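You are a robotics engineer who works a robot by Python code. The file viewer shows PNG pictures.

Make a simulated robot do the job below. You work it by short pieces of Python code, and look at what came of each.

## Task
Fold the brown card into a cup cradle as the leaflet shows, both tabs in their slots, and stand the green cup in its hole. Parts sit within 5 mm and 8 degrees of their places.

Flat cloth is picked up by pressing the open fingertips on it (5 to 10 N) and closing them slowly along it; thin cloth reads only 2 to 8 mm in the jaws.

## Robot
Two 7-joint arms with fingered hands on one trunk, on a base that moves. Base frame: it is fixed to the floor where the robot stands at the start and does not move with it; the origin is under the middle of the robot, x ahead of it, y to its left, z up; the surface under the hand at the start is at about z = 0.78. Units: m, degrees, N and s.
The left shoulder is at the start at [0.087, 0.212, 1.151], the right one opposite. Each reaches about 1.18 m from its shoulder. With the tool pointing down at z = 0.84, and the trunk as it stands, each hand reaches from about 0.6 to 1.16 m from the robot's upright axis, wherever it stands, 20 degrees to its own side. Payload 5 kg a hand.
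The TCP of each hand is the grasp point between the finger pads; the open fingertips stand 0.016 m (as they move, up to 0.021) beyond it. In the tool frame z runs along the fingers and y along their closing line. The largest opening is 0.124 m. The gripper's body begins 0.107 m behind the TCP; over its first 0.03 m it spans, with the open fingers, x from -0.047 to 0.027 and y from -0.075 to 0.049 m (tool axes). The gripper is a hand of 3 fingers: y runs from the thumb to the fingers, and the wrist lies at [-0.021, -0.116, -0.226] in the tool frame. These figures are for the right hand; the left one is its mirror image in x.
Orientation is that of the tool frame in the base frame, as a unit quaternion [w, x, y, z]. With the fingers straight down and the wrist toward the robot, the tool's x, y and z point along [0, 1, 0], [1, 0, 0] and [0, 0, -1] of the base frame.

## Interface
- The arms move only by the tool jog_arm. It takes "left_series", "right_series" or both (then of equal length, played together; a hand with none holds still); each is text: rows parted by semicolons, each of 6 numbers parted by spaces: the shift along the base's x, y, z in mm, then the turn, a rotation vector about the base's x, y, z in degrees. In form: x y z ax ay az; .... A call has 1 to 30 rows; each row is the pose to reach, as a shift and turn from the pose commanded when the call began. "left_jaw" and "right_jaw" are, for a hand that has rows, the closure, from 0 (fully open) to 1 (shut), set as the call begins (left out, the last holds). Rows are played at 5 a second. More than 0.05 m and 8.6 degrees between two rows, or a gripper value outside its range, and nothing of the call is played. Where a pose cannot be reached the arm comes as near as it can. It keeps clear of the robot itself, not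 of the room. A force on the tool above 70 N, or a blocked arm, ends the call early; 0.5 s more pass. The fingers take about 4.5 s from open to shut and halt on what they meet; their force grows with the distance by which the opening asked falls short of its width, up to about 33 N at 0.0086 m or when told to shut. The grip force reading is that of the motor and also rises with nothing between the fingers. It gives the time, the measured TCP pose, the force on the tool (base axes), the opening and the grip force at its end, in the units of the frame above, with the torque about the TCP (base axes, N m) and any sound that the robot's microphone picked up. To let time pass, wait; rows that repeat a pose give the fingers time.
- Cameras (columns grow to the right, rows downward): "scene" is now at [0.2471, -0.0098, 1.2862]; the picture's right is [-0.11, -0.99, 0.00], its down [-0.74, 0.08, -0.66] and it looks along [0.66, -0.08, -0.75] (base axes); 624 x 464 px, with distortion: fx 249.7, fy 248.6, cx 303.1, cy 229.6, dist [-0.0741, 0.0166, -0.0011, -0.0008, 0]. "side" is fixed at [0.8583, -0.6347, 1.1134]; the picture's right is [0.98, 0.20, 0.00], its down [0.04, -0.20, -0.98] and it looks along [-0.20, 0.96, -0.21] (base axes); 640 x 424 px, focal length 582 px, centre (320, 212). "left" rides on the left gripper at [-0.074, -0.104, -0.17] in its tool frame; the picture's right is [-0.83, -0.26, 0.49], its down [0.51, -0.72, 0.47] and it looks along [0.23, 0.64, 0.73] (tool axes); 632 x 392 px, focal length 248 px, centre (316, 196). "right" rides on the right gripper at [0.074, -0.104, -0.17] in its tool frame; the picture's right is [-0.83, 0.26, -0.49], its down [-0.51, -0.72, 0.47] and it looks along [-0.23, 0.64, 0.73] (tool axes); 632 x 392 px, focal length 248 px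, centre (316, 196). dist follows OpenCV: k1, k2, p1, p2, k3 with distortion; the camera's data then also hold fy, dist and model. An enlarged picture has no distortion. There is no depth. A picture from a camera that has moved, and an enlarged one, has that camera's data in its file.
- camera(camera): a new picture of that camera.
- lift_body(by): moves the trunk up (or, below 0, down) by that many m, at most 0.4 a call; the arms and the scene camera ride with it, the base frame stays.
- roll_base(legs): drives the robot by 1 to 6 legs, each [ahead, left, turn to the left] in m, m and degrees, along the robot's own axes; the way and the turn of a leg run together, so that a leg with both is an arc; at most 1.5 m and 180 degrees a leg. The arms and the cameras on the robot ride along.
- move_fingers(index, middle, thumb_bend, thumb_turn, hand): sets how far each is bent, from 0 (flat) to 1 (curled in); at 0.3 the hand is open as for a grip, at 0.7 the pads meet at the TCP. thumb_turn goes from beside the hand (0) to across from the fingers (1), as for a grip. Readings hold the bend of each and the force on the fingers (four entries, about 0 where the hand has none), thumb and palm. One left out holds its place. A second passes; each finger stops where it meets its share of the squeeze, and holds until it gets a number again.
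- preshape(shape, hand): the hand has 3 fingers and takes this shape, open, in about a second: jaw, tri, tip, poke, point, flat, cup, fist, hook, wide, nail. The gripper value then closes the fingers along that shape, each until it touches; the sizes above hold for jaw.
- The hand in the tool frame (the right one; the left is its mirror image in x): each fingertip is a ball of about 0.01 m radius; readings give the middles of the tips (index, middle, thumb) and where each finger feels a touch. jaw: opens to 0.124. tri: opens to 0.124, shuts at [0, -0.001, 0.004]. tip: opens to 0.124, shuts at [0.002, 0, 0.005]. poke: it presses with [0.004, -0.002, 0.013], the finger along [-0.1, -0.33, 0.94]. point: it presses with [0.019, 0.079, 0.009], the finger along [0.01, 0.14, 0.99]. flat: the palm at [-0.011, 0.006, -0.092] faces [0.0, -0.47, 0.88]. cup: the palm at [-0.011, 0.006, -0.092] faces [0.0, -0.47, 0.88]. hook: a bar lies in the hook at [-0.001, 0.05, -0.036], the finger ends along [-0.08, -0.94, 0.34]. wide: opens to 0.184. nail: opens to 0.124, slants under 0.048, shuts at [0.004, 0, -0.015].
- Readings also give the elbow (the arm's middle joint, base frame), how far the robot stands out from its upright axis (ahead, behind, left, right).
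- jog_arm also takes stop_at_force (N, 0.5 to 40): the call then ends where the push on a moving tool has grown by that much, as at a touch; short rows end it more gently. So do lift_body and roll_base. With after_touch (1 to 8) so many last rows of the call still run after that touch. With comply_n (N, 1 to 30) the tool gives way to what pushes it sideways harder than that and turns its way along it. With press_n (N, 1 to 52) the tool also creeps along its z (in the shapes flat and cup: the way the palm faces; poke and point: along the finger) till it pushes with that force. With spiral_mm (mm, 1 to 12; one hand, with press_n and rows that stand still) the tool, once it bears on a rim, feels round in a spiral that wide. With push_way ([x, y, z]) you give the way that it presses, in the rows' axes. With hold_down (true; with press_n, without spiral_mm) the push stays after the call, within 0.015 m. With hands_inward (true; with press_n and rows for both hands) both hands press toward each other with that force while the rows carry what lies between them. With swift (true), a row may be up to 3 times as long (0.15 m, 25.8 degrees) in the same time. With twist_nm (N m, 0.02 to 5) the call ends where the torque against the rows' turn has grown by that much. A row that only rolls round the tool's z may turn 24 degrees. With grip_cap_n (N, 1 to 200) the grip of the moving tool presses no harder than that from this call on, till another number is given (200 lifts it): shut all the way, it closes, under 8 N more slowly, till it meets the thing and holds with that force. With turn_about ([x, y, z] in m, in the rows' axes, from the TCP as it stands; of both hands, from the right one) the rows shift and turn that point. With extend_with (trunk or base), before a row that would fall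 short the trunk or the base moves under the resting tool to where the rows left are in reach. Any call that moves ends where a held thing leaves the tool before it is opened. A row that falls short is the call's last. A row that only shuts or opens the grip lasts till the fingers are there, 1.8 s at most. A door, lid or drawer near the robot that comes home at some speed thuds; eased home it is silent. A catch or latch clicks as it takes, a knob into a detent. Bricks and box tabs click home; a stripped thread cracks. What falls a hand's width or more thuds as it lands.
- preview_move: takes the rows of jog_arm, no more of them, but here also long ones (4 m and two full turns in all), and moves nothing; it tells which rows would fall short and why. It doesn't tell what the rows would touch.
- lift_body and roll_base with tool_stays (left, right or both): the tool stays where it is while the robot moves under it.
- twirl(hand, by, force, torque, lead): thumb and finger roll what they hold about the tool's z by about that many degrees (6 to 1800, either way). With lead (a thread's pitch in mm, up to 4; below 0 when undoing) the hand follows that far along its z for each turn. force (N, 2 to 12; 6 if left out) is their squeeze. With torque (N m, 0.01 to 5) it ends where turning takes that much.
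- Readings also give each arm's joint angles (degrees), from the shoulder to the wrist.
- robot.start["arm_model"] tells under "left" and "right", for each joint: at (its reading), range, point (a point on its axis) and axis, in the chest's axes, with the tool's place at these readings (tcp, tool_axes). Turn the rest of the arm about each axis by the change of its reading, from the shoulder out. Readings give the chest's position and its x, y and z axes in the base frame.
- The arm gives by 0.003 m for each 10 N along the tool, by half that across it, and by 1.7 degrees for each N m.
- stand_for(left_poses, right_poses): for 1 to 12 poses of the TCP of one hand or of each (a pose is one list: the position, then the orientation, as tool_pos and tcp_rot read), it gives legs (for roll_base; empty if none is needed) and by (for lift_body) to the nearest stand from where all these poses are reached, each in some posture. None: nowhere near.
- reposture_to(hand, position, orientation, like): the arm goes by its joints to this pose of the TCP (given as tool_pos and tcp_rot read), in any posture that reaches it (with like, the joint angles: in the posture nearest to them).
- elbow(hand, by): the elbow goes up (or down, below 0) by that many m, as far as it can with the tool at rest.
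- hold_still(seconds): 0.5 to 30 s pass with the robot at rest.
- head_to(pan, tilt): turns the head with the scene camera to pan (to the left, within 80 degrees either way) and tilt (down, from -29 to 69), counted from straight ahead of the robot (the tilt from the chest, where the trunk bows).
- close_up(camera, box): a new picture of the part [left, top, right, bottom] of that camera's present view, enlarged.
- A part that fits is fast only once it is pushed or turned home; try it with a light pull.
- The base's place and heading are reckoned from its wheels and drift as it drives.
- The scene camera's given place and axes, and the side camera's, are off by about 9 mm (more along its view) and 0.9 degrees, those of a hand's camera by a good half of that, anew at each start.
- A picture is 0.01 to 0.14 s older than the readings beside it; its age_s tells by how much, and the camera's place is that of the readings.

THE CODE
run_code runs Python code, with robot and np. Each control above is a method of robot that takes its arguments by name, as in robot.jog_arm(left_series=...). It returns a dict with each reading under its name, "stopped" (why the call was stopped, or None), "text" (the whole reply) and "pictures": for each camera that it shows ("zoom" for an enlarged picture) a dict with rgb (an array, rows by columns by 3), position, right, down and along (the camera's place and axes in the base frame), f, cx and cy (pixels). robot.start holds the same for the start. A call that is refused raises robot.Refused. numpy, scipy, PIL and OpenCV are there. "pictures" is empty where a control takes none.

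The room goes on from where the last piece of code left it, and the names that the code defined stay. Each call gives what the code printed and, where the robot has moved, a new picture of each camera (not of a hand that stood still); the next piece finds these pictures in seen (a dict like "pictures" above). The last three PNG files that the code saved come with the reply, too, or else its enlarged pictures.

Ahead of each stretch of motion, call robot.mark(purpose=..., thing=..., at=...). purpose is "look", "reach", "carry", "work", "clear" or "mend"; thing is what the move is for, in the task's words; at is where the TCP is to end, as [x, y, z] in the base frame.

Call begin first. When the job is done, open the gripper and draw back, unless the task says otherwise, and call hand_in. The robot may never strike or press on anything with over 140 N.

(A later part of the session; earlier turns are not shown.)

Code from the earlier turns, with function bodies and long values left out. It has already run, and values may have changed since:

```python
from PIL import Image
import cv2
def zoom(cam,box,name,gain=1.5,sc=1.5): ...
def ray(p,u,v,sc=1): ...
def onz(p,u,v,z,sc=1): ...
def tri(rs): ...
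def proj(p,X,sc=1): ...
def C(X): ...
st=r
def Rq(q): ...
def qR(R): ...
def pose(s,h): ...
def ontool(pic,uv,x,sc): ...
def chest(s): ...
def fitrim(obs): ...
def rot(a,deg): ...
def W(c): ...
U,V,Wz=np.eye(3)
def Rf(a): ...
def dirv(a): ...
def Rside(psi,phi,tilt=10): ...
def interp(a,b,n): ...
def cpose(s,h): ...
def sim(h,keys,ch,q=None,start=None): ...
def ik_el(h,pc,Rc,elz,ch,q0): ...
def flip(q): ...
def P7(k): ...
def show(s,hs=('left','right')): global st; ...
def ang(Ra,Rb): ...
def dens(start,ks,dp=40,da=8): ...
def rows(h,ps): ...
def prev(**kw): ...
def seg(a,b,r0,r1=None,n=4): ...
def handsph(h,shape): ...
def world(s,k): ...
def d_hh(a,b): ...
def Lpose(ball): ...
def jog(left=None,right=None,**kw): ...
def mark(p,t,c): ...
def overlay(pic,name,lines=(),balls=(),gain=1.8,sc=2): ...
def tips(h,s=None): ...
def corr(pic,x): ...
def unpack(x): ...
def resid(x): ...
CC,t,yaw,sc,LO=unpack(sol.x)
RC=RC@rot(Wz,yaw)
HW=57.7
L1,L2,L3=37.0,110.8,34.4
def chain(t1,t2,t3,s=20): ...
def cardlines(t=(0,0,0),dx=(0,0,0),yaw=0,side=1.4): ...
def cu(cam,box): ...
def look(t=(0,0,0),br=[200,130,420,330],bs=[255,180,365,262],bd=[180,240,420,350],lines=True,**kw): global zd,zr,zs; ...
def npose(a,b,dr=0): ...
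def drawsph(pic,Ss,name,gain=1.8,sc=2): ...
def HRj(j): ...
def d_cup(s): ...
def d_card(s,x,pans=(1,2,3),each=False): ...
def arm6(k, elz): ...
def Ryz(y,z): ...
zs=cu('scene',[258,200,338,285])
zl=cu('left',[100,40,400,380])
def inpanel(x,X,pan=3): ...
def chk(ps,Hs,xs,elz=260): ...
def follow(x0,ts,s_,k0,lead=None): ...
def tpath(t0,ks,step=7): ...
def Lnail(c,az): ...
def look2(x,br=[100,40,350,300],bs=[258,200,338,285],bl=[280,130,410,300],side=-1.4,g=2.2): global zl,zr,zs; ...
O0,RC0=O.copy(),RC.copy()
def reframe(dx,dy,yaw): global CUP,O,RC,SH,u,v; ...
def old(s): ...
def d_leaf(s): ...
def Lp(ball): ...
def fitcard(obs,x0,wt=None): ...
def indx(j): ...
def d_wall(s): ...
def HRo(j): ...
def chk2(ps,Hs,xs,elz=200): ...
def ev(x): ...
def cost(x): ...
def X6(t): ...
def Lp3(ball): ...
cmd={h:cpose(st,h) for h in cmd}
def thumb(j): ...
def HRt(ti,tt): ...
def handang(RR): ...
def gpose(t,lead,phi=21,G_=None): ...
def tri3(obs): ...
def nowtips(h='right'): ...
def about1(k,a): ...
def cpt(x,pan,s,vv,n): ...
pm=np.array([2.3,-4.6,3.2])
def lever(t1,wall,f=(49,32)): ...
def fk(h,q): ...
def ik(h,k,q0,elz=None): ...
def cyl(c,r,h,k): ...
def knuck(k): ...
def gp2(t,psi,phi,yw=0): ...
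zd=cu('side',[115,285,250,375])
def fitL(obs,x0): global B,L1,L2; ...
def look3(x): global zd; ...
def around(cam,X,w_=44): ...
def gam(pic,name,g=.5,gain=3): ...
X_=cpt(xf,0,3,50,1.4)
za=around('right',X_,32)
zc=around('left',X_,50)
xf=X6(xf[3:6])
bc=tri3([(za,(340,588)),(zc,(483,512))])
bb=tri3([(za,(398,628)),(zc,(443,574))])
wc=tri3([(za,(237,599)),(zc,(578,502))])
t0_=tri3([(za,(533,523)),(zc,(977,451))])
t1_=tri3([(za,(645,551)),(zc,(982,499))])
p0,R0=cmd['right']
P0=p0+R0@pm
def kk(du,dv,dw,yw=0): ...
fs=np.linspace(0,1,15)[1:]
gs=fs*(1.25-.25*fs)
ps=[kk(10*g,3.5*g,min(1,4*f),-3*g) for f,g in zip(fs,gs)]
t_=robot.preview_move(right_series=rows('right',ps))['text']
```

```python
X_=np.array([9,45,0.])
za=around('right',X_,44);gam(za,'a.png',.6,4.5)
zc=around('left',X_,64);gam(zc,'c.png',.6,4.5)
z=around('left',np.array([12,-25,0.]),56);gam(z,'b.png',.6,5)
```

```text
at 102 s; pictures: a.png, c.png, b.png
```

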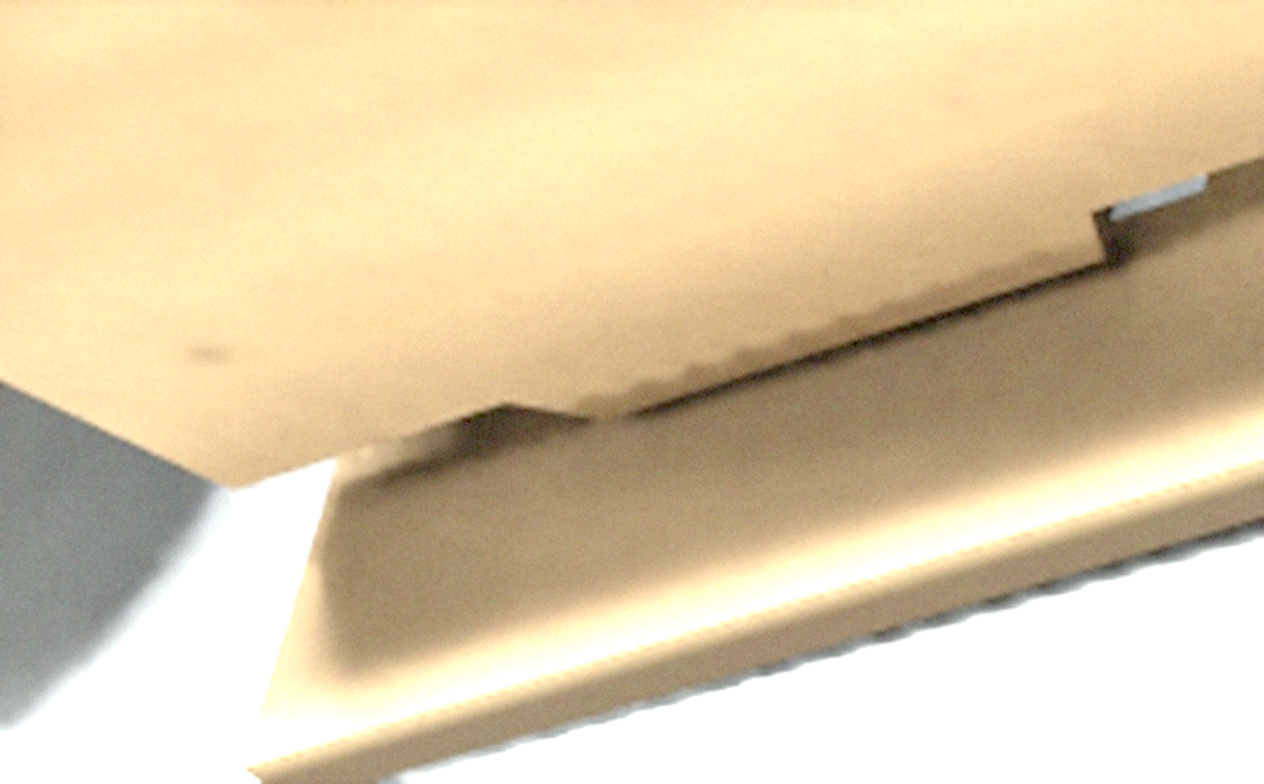

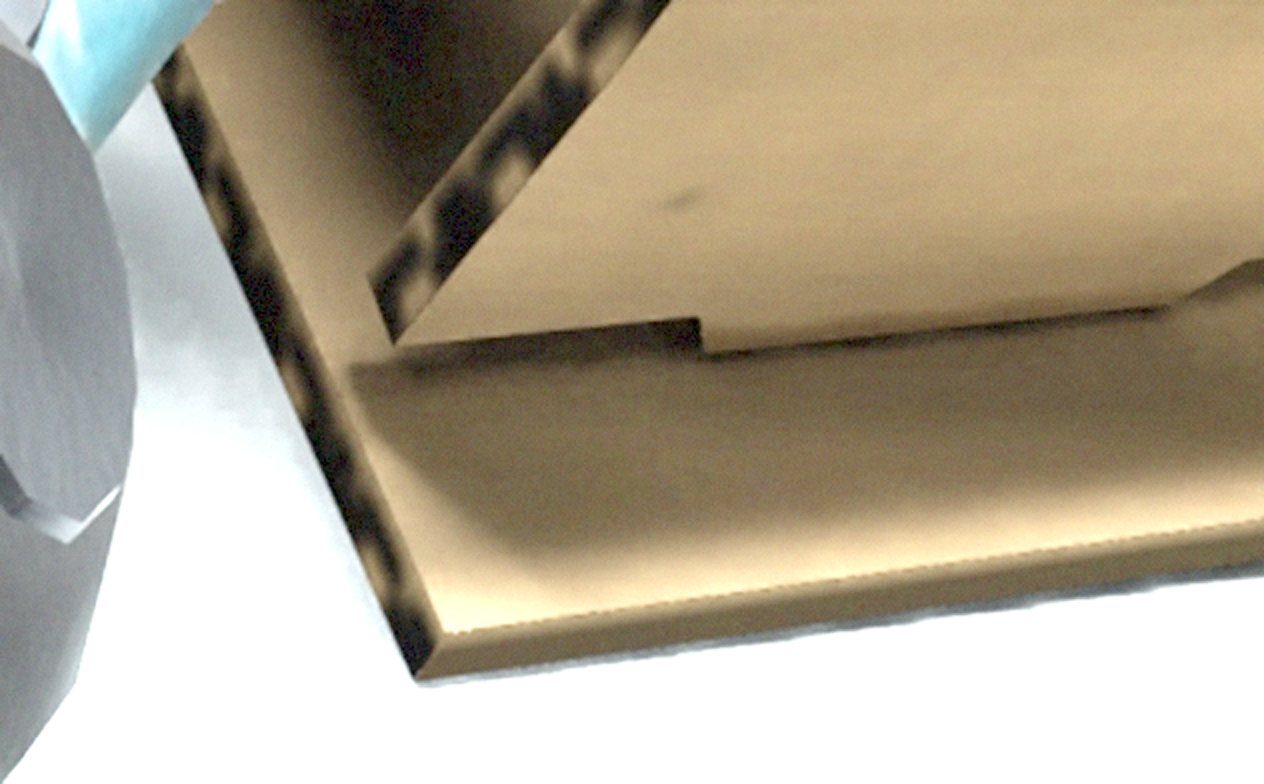

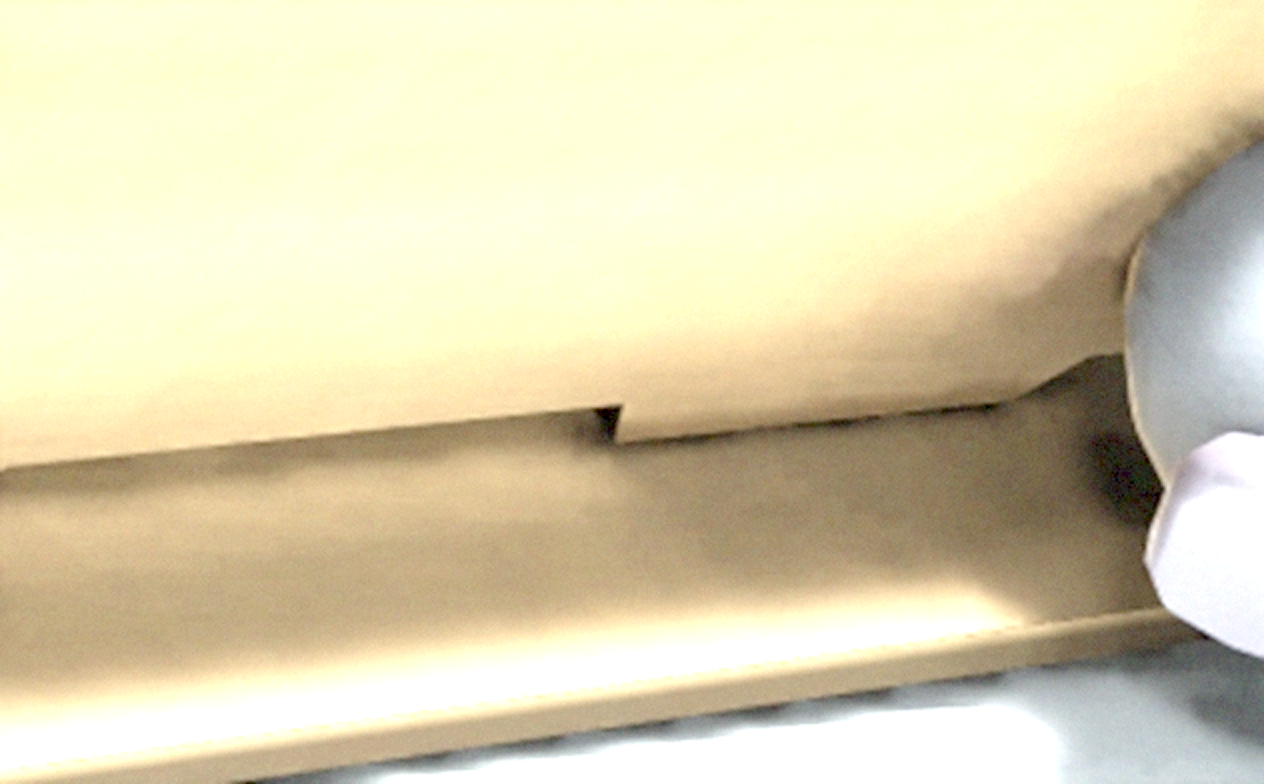

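```python
bc=tri3([(za,(246,769)),(zc,(443,634))]);wc=tri3([(za,(233,489)),(zc,(397,346))]);t0_=tri3([(za,(507,401)),(zc,(699,317))]);t1_=tri3([(za,(612,421)),(zc,(703,353))]);t2_=tri3([(za,(1109,260)),(zc,(1170,304))])
print('base corner',bc.round(1))
for n_,x in(('wall corner',wc),('tab root',t0_),('tab tip',t1_),('tab tip2',t2_)): print(n_,(x-bc).round(2))
def onw(pic,uv,w_):
    d=pic['along']+pic['right']*((uv[0]-.5)/2-pic['cx'])/pic['f']+pic['down']*((uv[1]-.5)/2-pic['cy'])/pic['f'];d=RC.T@d;o=C(pic['position']);return o+d*(w_-o[2])/d[2]
for nm,pic,pts in(('right',za,[(246,769),(1263,462),(1205,190),(1115,221),(612,421),(1109,260)]),('left',zc,[(443,634),(1263,520),(703,353),(1170,304)]),('left2',z,[(0,771),(1160,608),(617,442),(1010,402)])):
    P=[onw(pic,p_,0) for p_ in pts];e=(P[0]-P[1]);e/=np.linalg.norm(e);n=np.array([e[1],-e[0],0]);print(nm,'yaw',np.degrees(np.arctan2(n[1],n[0])).round(1),[(((x-P[0])@n).round(2),((x-P[0])@e).round(1)) for x in P[2:]])
obs=[(zl,(247,589),(0,0,HW,1.4)),(zl,(340,385),(3,0,HW,-1.4)),(zl,(236,515),(3,L3,HW,-1.4)),(zl,(815,370),(3,0,-HW,-1.4)),(zl,(470,54),(2,0,-HW,-1.4)),
(zs,(445,774),(0,0,HW,1.4)),(zs,(908,469),(3,0,-HW,-1.4)),(zs,(436,675),(3,0,HW,-1.4)),(zs,(230,336),(1,0,HW,-1.4)),(zs,(235,283),(2,0,HW,-1.4)),(zs,(665,117),(2,0,-HW,-1.4)),
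(zd,(1218,548),(1,0,-HW,-1.4)),(zd,(1150,319),(2,0,-HW,-1.4)),(zd,(985,72),(2,0,HW,-1.4)),(zd,(273,133),(2,L2,HW,-1.4))]
xf=fitcard(obs,np.r_[0,0,0,100,78,98,0,0],[.02,.02,.02,.02,.02,.02,.5,.5]);fitL(obs,xf)
print('left ball',inpanel(xf,tips('left')[0],0).round(1),[inpanel(xf,b,3).round(1) for b in tips('right')[[0,2]]],'knuckle',knuck(cmd['right']),knuck(cpose(st,'right')))
```

```text
res [array([ -0., -23.]), array([ 1., 24.])]
res [array([ -1., -19.]), array([ 0., 19.])]
res [array([ -1., -18.]), array([ 1., 17.])]
res [array([ -2., -21.]), array([ 1., 20.])]
res [array([ -2., -20.]), array([ 1., 17.])]
base corner [-1.1 60.1  1.6]
wall corner [ 8.66 -0.07  4.37]
tab root [  8.67 -13.93   4.3 ]
tab tip [  9.07 -16.07   1.21]
tab tip2 [  8.92 -39.98   1.47]
right yaw 0.2 [(np.float64(11.89), np.float64(-42.7)), (np.float64(11.81), np.float64(-38.6)), (np.float64(10.16), np.float64(-14.8)), (np.float64(10.22), np.float64(-38.7))]
left yaw -0.1 [(np.float64(9.98), np.float64(-17.4)), (np.float64(9.98), np.float64(-42.2))]
left2 yaw -0.1 [(np.float64(10.08), np.float64(-41.1)), (np.float64(10.0), np.float64(-65.8))]
card [ -0.86   1.11  -0.23 100.61  77.32 102.06  -0.3    0.19] res [ 0.4  0.6  1.8  1.1 -0.   0.   0.2  1.6  3.2  1.8 -0.7 -0.5 -0.5  0.3 -0.2 -0.1 -1.4  0.5 -1.2 -1.5 -0.8 -1.3  0.8  0.1  1.6 -1.1  0.  -1.8 -0.3
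 -1.3]
[ -0.5   0.6  -0.2 100.1  76.8 102.4  -0.    0.8  34.9 110.  122. ] 0.9195569513015092
left ball [39.2 47.4 12.8] [array([ 20.3, -46. ,   7.1]), array([ 21.1, -45.7,  -9.6])] knuckle 7.296433639445315 9.209937266538935
at 102 s; pictures: none, as the robot has not moved
```

```python
p0,R0=cmd['right'];P0=p0+R0@pm
ps=[kk(4*f,1.2*f,-1.0*f**3) for f in (.25,.5,.7,.87,1)]
mark('work','tabs',ps[-1][0])
s=jog(right=ps,stop_at_force=8)
def looktabs():
    global za,zc,z
    X_=np.array([9,42,0.])
    za=around('right',X_,52);gam(za,'a.png',.6,4)
    zc=around('left',X_,72);gam(zc,'c.png',.6,4.5)
    z=around('left',np.array([12,-25,0.]),56);gam(z,'b.png',.6,4)
looktabs()
```

```text
t 103.0 stopped: None
  > right joints allow a turn about the tool's z of: [0.0, 0.0]
left tcp [49.7 50.3  7.6] F [ 2.6  4.5 16. ] T [-0.07  0.09 -0.03] open 0.0 grip 0.0 poke [0.74, 0.93, 1.0, 1.0] ff [15.1, 0.0, 0.1, 0.0, 0.0, 0.0]
   q [12.0, 14.1, -25.1, 126.9, 11.9, -32.7, 54.6] elbow [-392.  558.  -10.]
   tips tool [[-6.3, -9.2, -0.6], [12.9, -5.3, -57.3], [-7.9, -4.6, -50.4]] card [[39.4, 47.9, 11.3], [42.6, 106.3, 24.5], [39.7, 89.8, 38.6]]
    left_still pressing with 14
    left_touch [[0.0013, -0.0099, 0.0091], None, None]
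right tcp [ 14.  -48.2  19. ] F [-2.8 -8.4  0.5] T [0.12 0.03 0.03] open 0.0039 grip 19.9 tip [0.71, 1.0, 0.67, 1.0] ff [17.3, 0.0, 0.1, 0.0, 18.6, 0.0]
   q [10.9, 54.0, -11.6, 120.4, -82.3, 25.0, -162.8] elbow [-568. -335.  161.]
   tips tool [[4.0, 3.5, 3.8], [-13.4, -3.0, -71.2], [-0.3, -13.3, 1.7]] card [[18.5, -44.0, 21.0], [-4.2, -116.2, 36.5], [1.3, -43.9, 18.2]]
    right_touch [[0.0027, -0.0025, 0.0032], None, [0.0012, -0.0065, 0.0031]]
    right joints allow a turn about the tool's z of [0.0, 0.0]
at 103 s; pictures: scene, side, a.png, c.png, b.png
```

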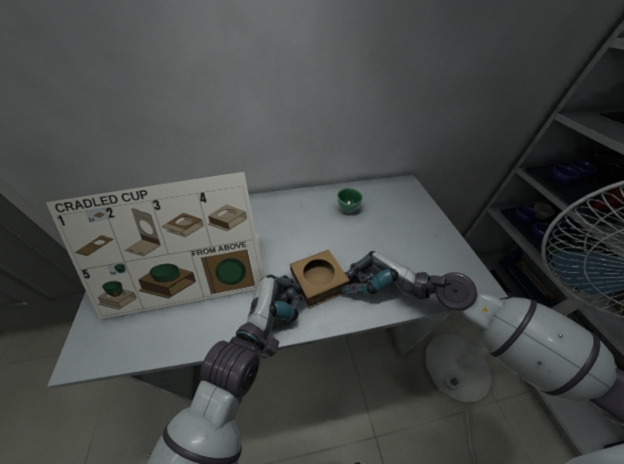

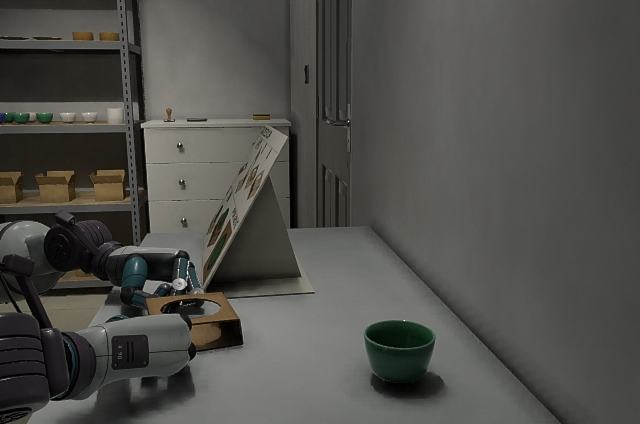

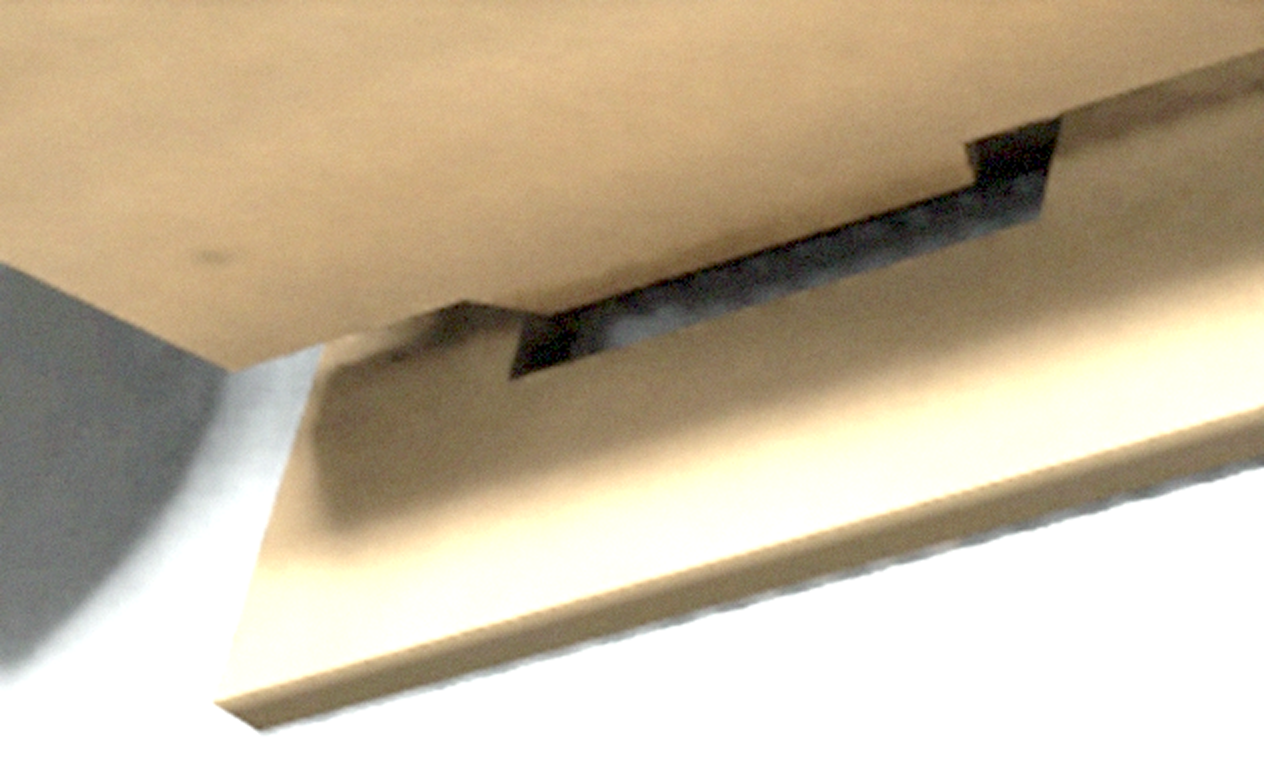

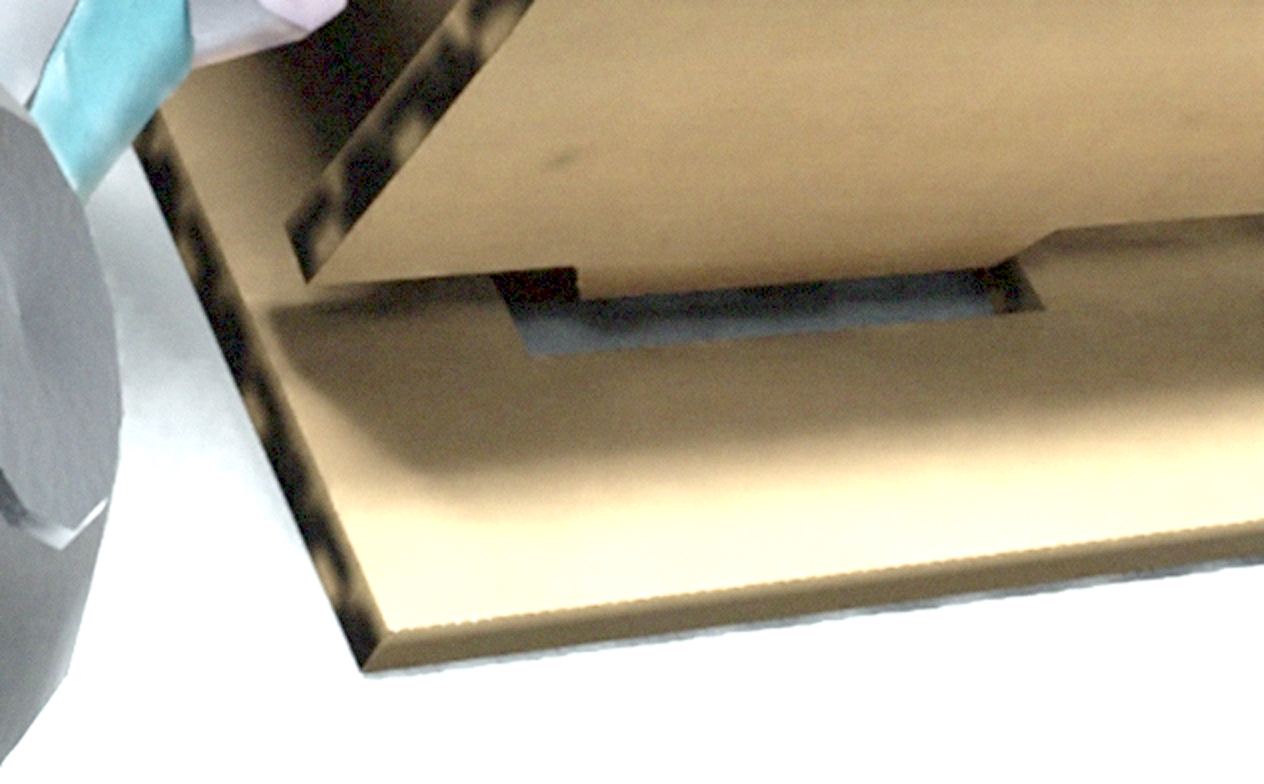

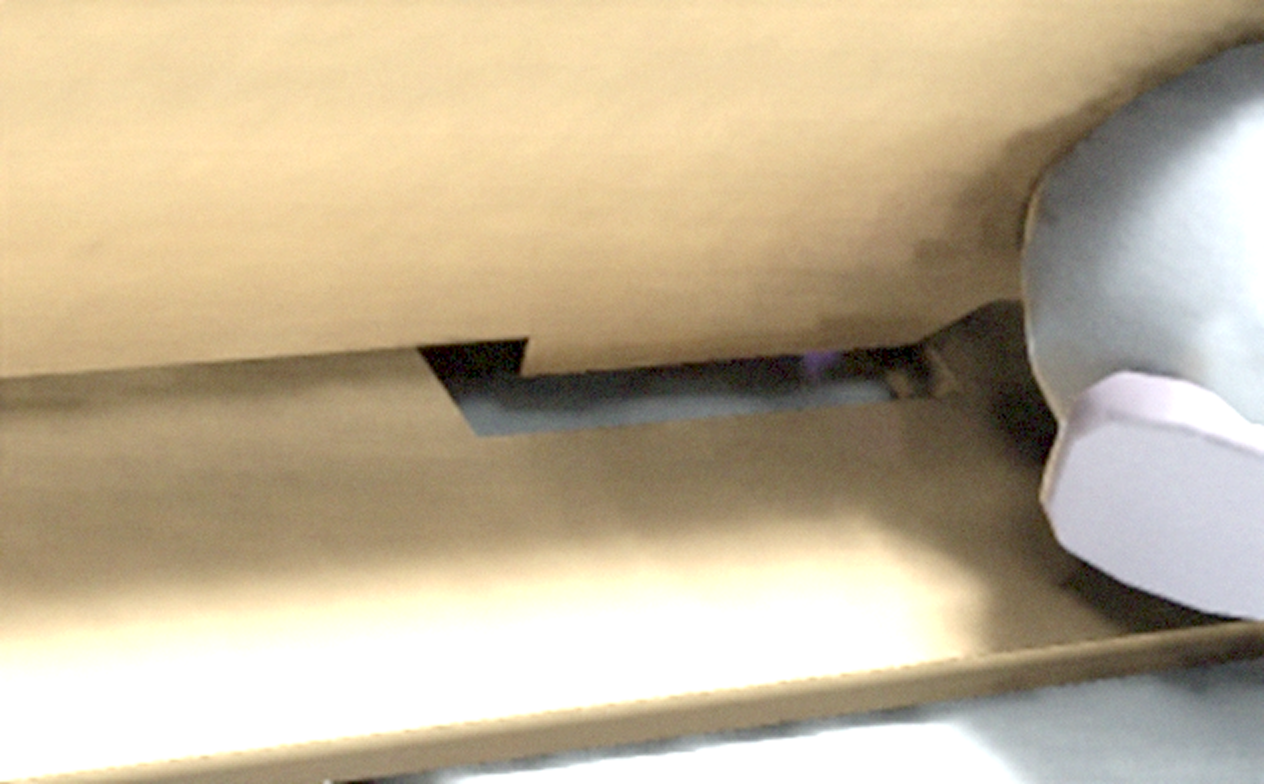

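```python
bc=tri3([(za,(215,703)),(zc,(388,632))]);sc_=tri3([(za,(509,380)),(zc,(530,356))]);wc=tri3([(za,(231,372)),(zc,(310,283))]);t1_=tri3([(za,(552,317)),(zc,(580,301))]);t2_=tri3([(za,(976,183)),(zc,(990,265))])
print('base corner',bc.round(1))
for n_,x in(('slot corner',sc_),('wall corner',wc),('tab tip',t1_),('tab tip2',t2_)): print(n_,(x-bc).round(2))
```

```text
res [array([-0., -2.]), array([0., 2.])]
res [array([0., 1.]), array([-0., -1.])]
res [array([0., 0.]), array([-0., -0.])]
res [array([0., 0.]), array([-0., -0.])]
res [array([0., 0.]), array([-0., -1.])]
base corner [-1.3 61.4  2.1]
slot corner [ 11.43 -13.09   0.15]
wall corner [12.79 -0.18  4.56]
tab tip [ 13.06 -16.07   1.28]
tab tip2 [ 12.93 -39.9    1.31]
at 103 s; pictures: none, as the robot has not moved
```

```python
p0,R0=cmd['right'];P0=p0+R0@pm
ps=[kk(-.3,-.1,-1.2),kk(-.5,-.2,-2.4),kk(-.5,-.2,-3.6),kk(-.2,-.2,-4.8),kk(0,-.2,-5.8),kk(.2,-.2,-6.6)]
t_=robot.preview_move(right_series=rows('right',ps))['text'];print(t_)
mark('work','tabs',ps[-1][0])
s=jog(right=ps,stop_at_force=7)
looktabs()
```

```text
every row is in reach
right fingertips at the last pose, as now bent (base frame): [[0.503, 0.013, 0.794], [0.525, -0.059, 0.81], [0.49, 0.004, 0.792]]
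t 104.7 stopped: stopped in row 6 (right hand): the force on the tool changed by as much as was asked; the commanded pose now lies on the row's line, as far along as the tool got
  > right joints allow a turn about the tool's z of: [0.0, 0.0]
  > stopped in row 6 (right hand): the force on the tool changed by as much as was asked; the commanded pose now lies on the row's line, as far along as the tool got
left tcp [49.8 49.8  7.4] F [ 3.2  3.4 15.1] T [-0.12  0.11 -0.01] open 0.0 grip 0.0 poke [0.74, 0.93, 1.0, 1.0] ff [15.0, 0.0, 0.0, 0.0, 0.0, 0.0]
   q [12.0, 14.0, -25.1, 126.9, 11.9, -32.6, 54.6] elbow [-392.  559.  -12.]
   tips tool [[-7.1, -10.3, -1.1], [12.9, -5.3, -57.3], [-7.9, -4.6, -50.4]] card [[38.2, 47.5, 11.8], [42.6, 105.9, 24.2], [39.8, 89.4, 38.3]]
    left_still pressing with 14
    left_touch [[0.0001, -0.0099, 0.0086], None, None]
right tcp [ 13.8 -47.   14.6] F [-1.1 -4.2  0.5] T [0.09 0.03 0.01] open 0.0037 grip 20.1 tip [0.71, 1.0, 0.66, 1.0] ff [16.4, 0.0, 0.0, 0.0, 18.1, 0.0]
   q [11.0, 53.7, -11.8, 120.1, -82.2, 25.2, -163.1] elbow [-568. -331.  160.]
   tips tool [[4.0, 3.5, 3.8], [-13.4, -3.0, -71.2], [0.4, -13.4, 1.9]] card [[18.4, -42.8, 16.6], [-4.4, -115.0, 32.0], [1.2, -42.2, 14.4]]
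    right_touch [[0.0027, -0.0024, 0.0035], None, [0.0014, -0.0053, 0.0026]]
    right joints allow a turn about the tool's z of [0.0, 0.0]
at 105 s; pictures: scene, right, side, a.png, c.png, b.png
```

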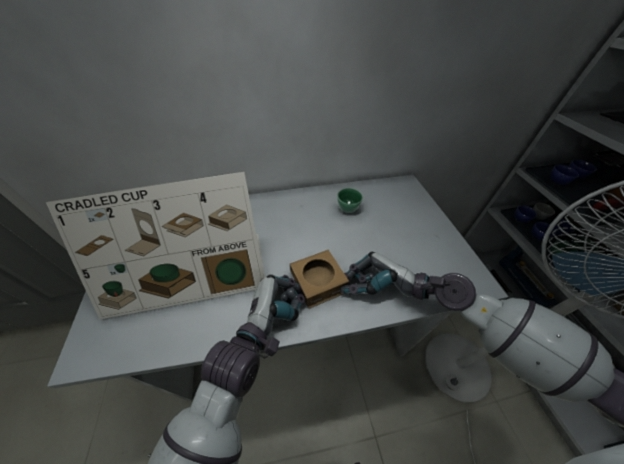

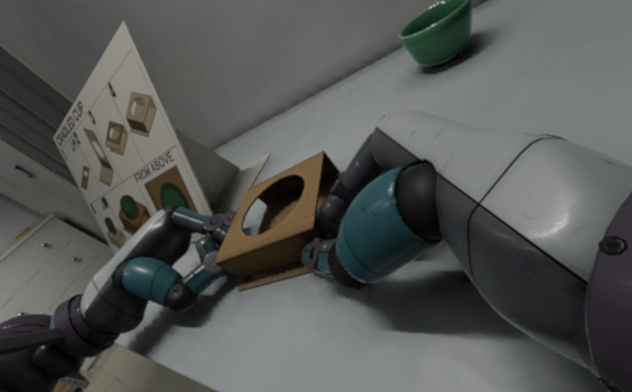

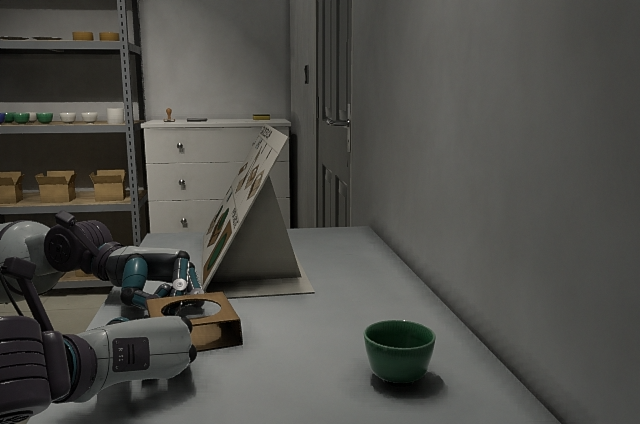

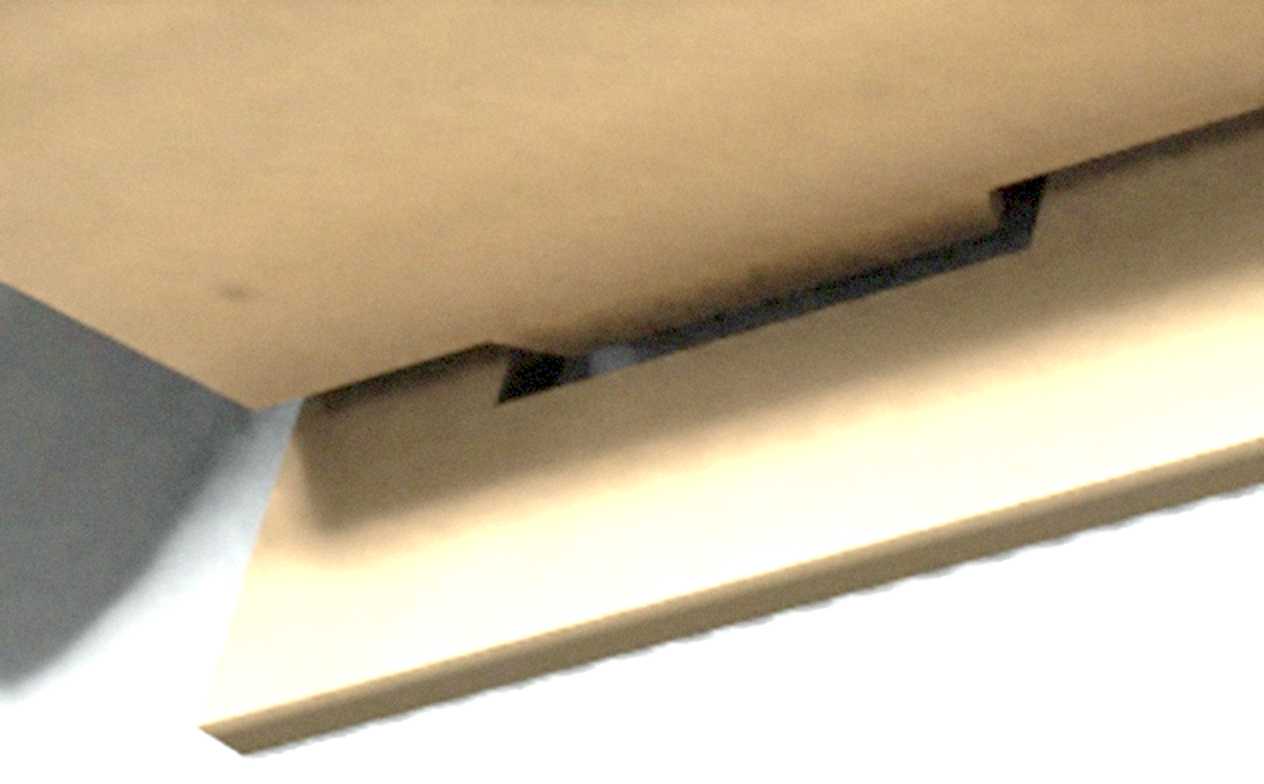

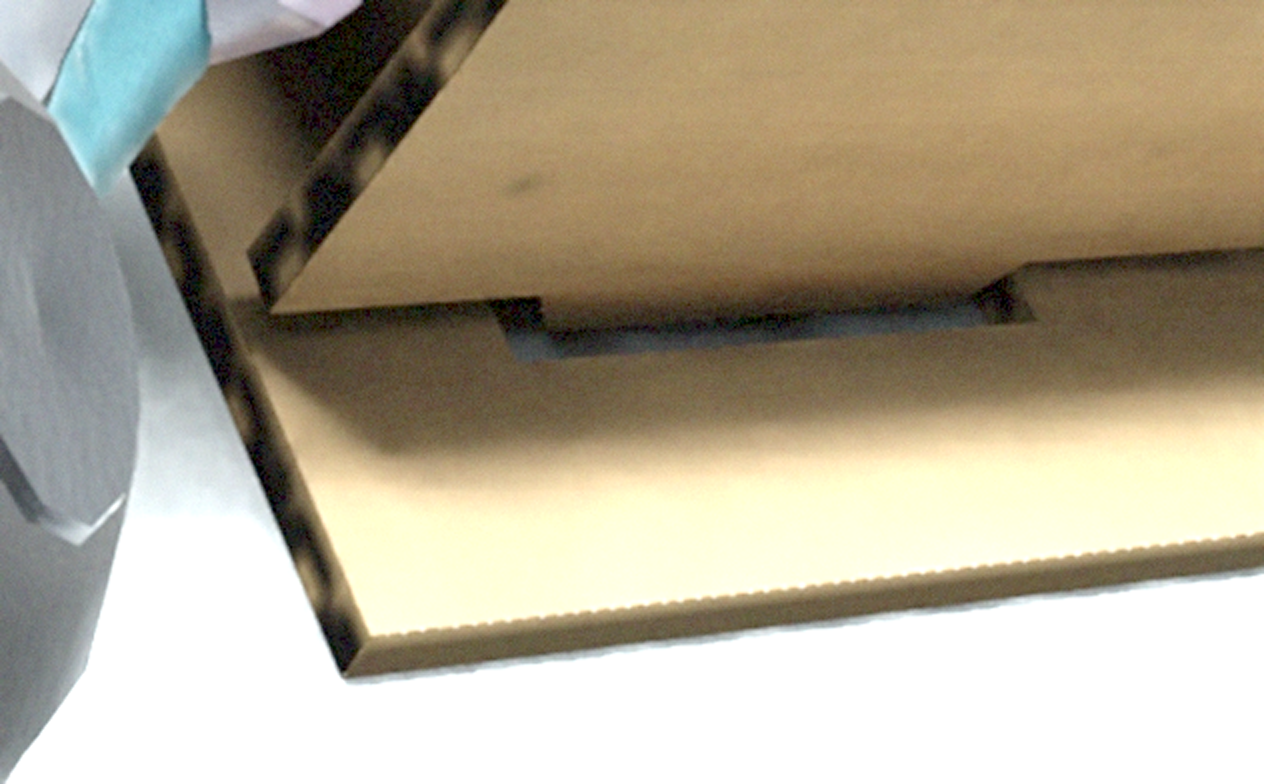

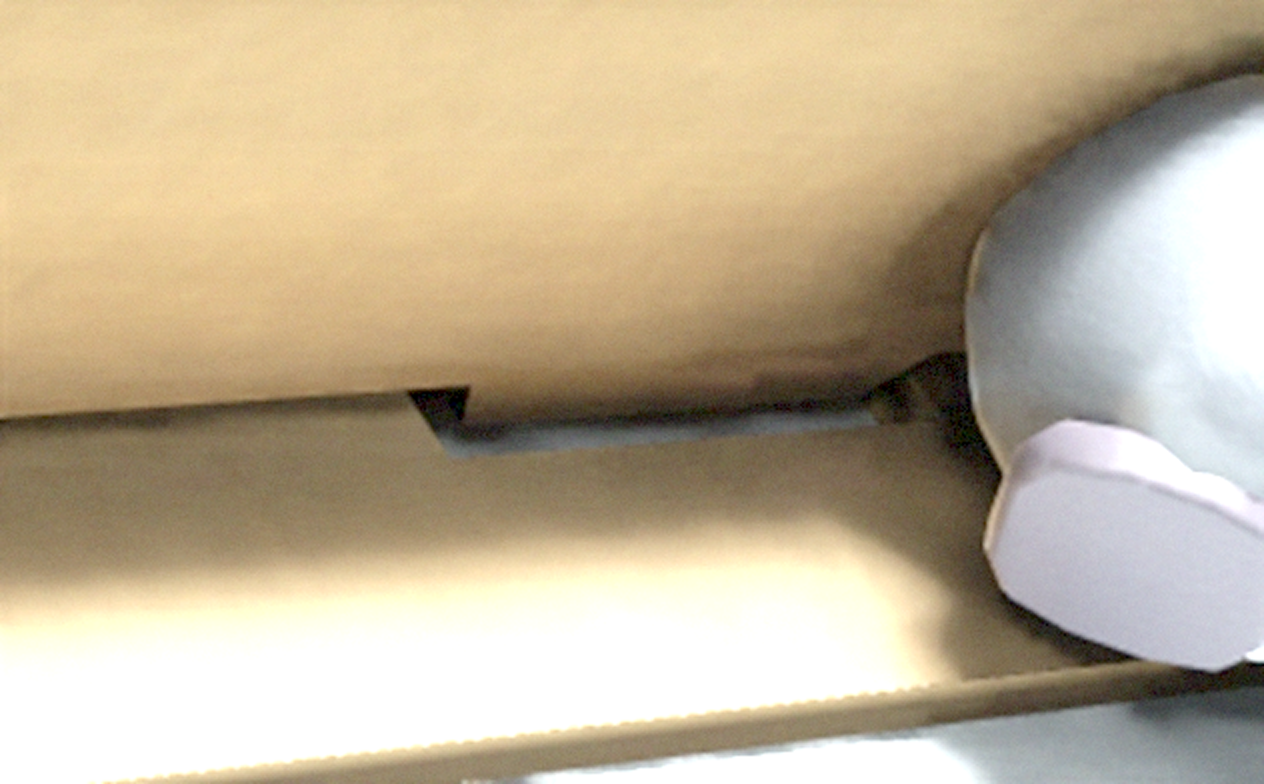

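```python
bc=tri3([(za,(200,728)),(zc,(369,638))]);sc_=tri3([(za,(496,405)),(zc,(516,361))]);wc=tri3([(za,(257,411)),(zc,(272,316))]);t0_=tri3([(za,(490,341)),(zc,(541,296))]);t2_=tri3([(za,(990,190)),(zc,(1027,264))])
print('base corner',bc.round(1))
for n_,x in(('slot corner',sc_),('wall corner',wc),('tab root',t0_),('tab root2',t2_)): print(n_,(x-bc).round(2))
print('knuckle',knuck(cpose(st,'right')),'aim',nowtips().round(1))
z=around('left',np.array([45,58,25.]),80);gam(z,'c.png',.6,3.5)
z=cu('side',[150,285,250,365]);gam(z,'a.png',.6,2.5)
z=around('left',np.array([15,-85,15.]),110);gam(z,'b.png',.6,2.5)
```

```text
res [array([ 0., -2.]), array([0., 2.])]
res [array([ 0., -0.]), array([ 0., -0.])]
res [array([1., 1.]), array([-0., -1.])]
res [array([1., 1.]), array([-0., -1.])]
res [array([1., 2.]), array([-0., -2.])]
base corner [-1.1 62.6  1.6]
slot corner [ 11.39 -13.14   0.16]
wall corner [13.09 -0.34  2.44]
tab root [ 12.98 -14.2    2.26]
tab root2 [ 12.56 -42.19   2.03]
knuckle 4.365009538310941 aim [[  17.8  -40.2   17. ]
 [  -4.2 -112.2   33. ]
 [   1.2  -39.8   14. ]]
at 105 s; pictures: scene, side, c.png, a.png, b.png
```

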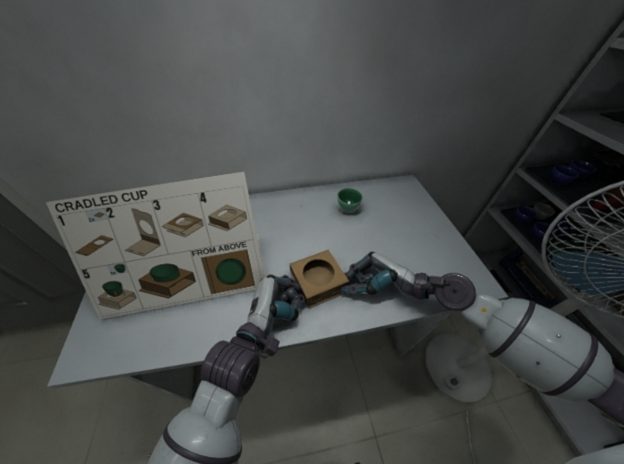

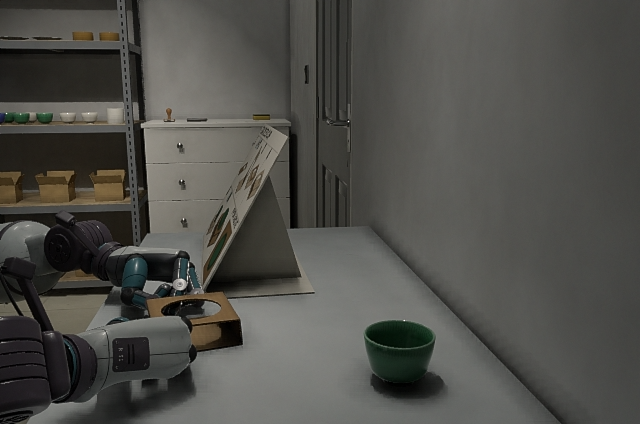

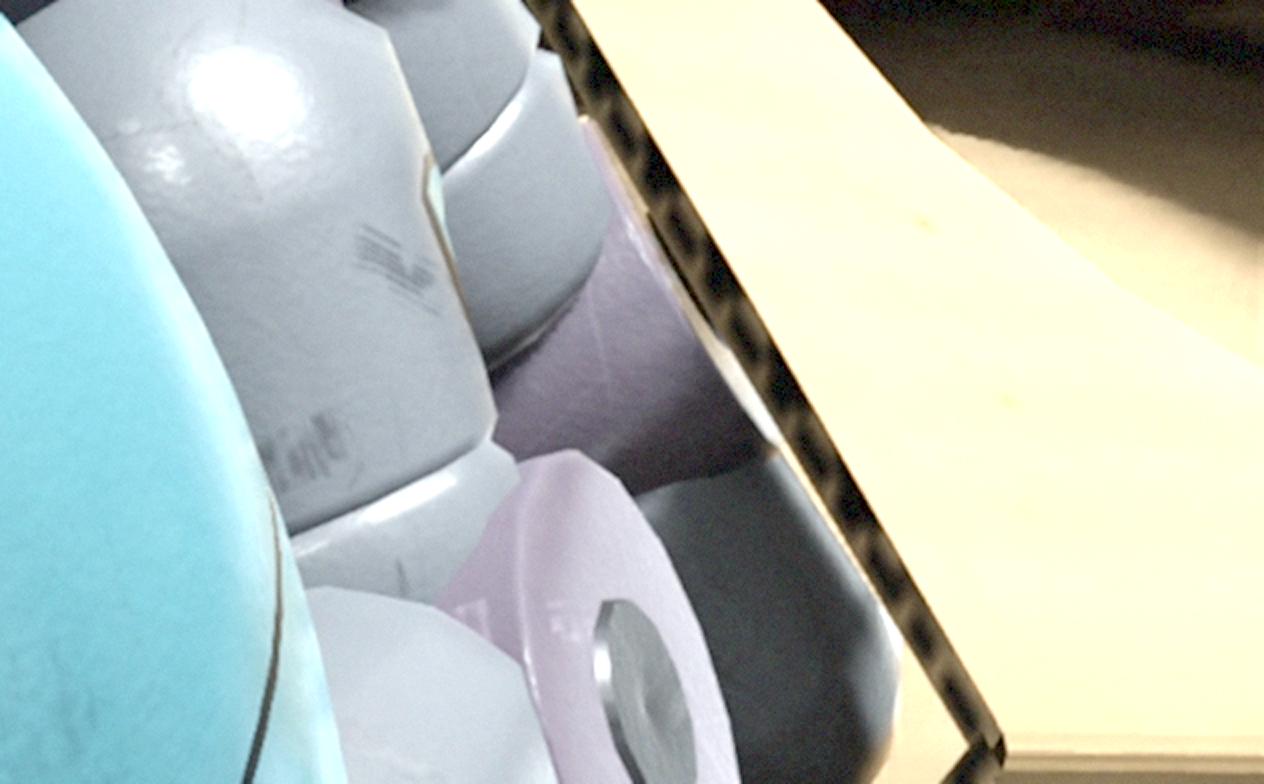

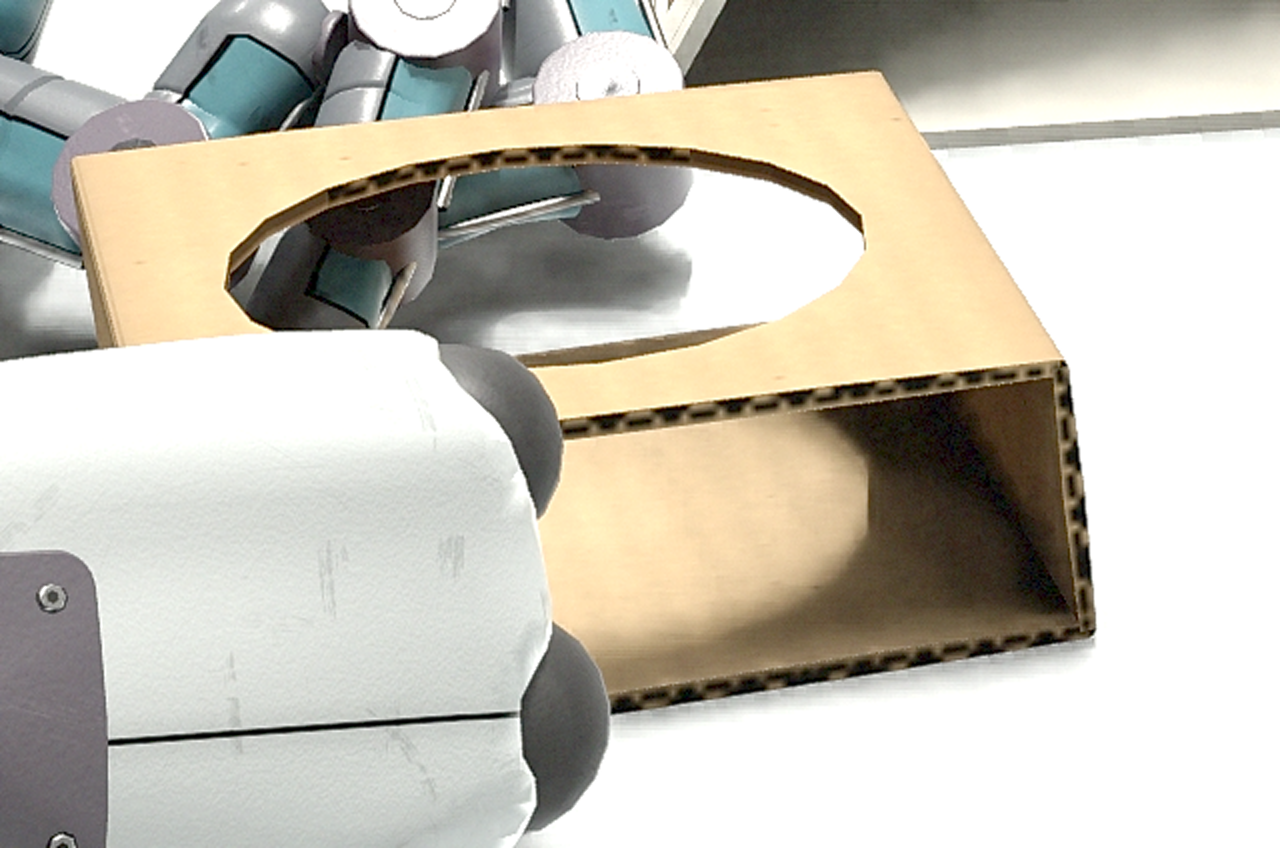

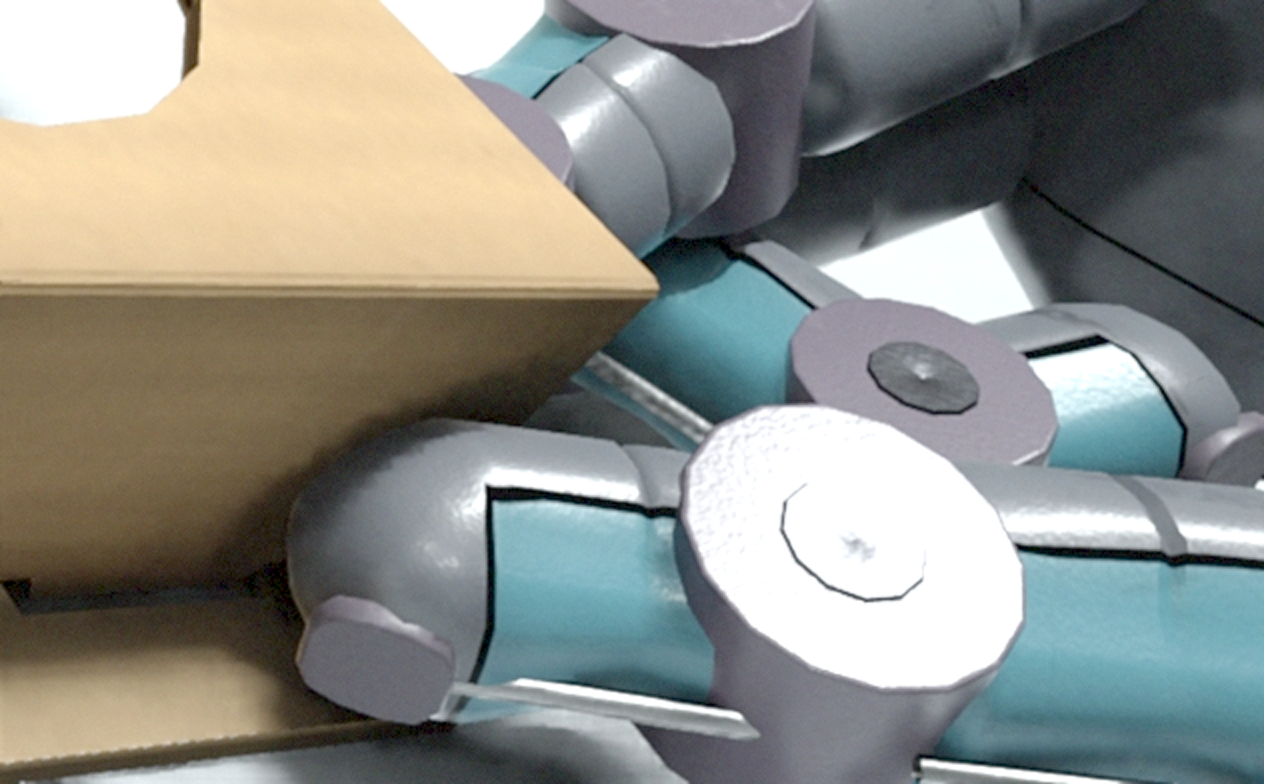

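```python
p0,R0=cmd['right'];P0=p0+R0@pm;pl,Rl=cmd['left']
ps=[kk(*d) for d in((-.6,-.5,-.3),(-1,-1,-.7),(-1,-1.5,-1.2),(-.9,-2,-1.8),(-.6,-2,-2.5),(-.2,-2,-3.2),(.2,-2,-3.9),(.5,-2,-4.5))]
pls=[(pl+[0,a,b],Rl) for a,b in((0,0),(.5,0),(2,.5),(3.7,1),(5.2,1.5),(6.3,1.8),(7,2),(7,2))]
mark('work','tabs',ps[-1][0])
s=jog(left=pls,right=ps,stop_at_force=15)
looktabs()
```

```text
t 106.6 stopped: None
  > left joints allow a turn about the tool's z of: [290.0, -20.0]
  > right joints allow a turn about the tool's z of: [0.0, 0.0]
  > heard: click, click
left tcp [47.6 56.8  8.5] F [ 1.5 -2.7  7.6] T [-0.07  0.08  0.03] open 0.0 grip 0.0 poke [0.74, 0.93, 1.0, 1.0] ff [8.0, 0.0, 0.1, 0.0, 0.0, 0.1]
   q [11.7, 14.6, -24.8, 127.3, 12.3, -32.6, 54.7] elbow [-391.  564.  -10.]
   tips tool [[-7.1, -10.3, -1.1], [12.9, -5.3, -57.3], [-7.9, -4.6, -50.4]] card [[36.1, 54.5, 12.8], [40.5, 112.8, 25.6], [37.6, 96.3, 39.6]]
    left_touch [[0.0007, -0.0101, 0.0088], None, None]
    left joints allow a turn about the tool's z of [290.0, -20.0]
right tcp [ 13.3 -44.6  13.9] F [-1.6  0.6  5.8] T [0.14 0.09 0.05] open 0.0037 grip 20.2 tip [0.71, 1.0, 0.66, 1.0] ff [17.5, 0.0, 0.0, 0.0, 24.0, 0.0]
   q [11.0, 53.3, -12.0, 119.9, -82.0, 25.3, -163.6] elbow [-571. -329.  157.]
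   tips tool [[4.9, 3.7, 3.9], [-13.4, -3.0, -71.2], [0.8, -13.6, 2.3]] card [[18.2, -40.0, 16.7], [-4.9, -112.6, 31.2], [0.5, -39.2, 13.9]]
    right_touch [[0.003, -0.0031, 0.0031], None, [0.0005, -0.0085, 0.0058]]
    right joints allow a turn about the tool's z of [0.0, 0.0]
at 107 s; pictures: scene, left, side, a.png, c.png, b.png
```

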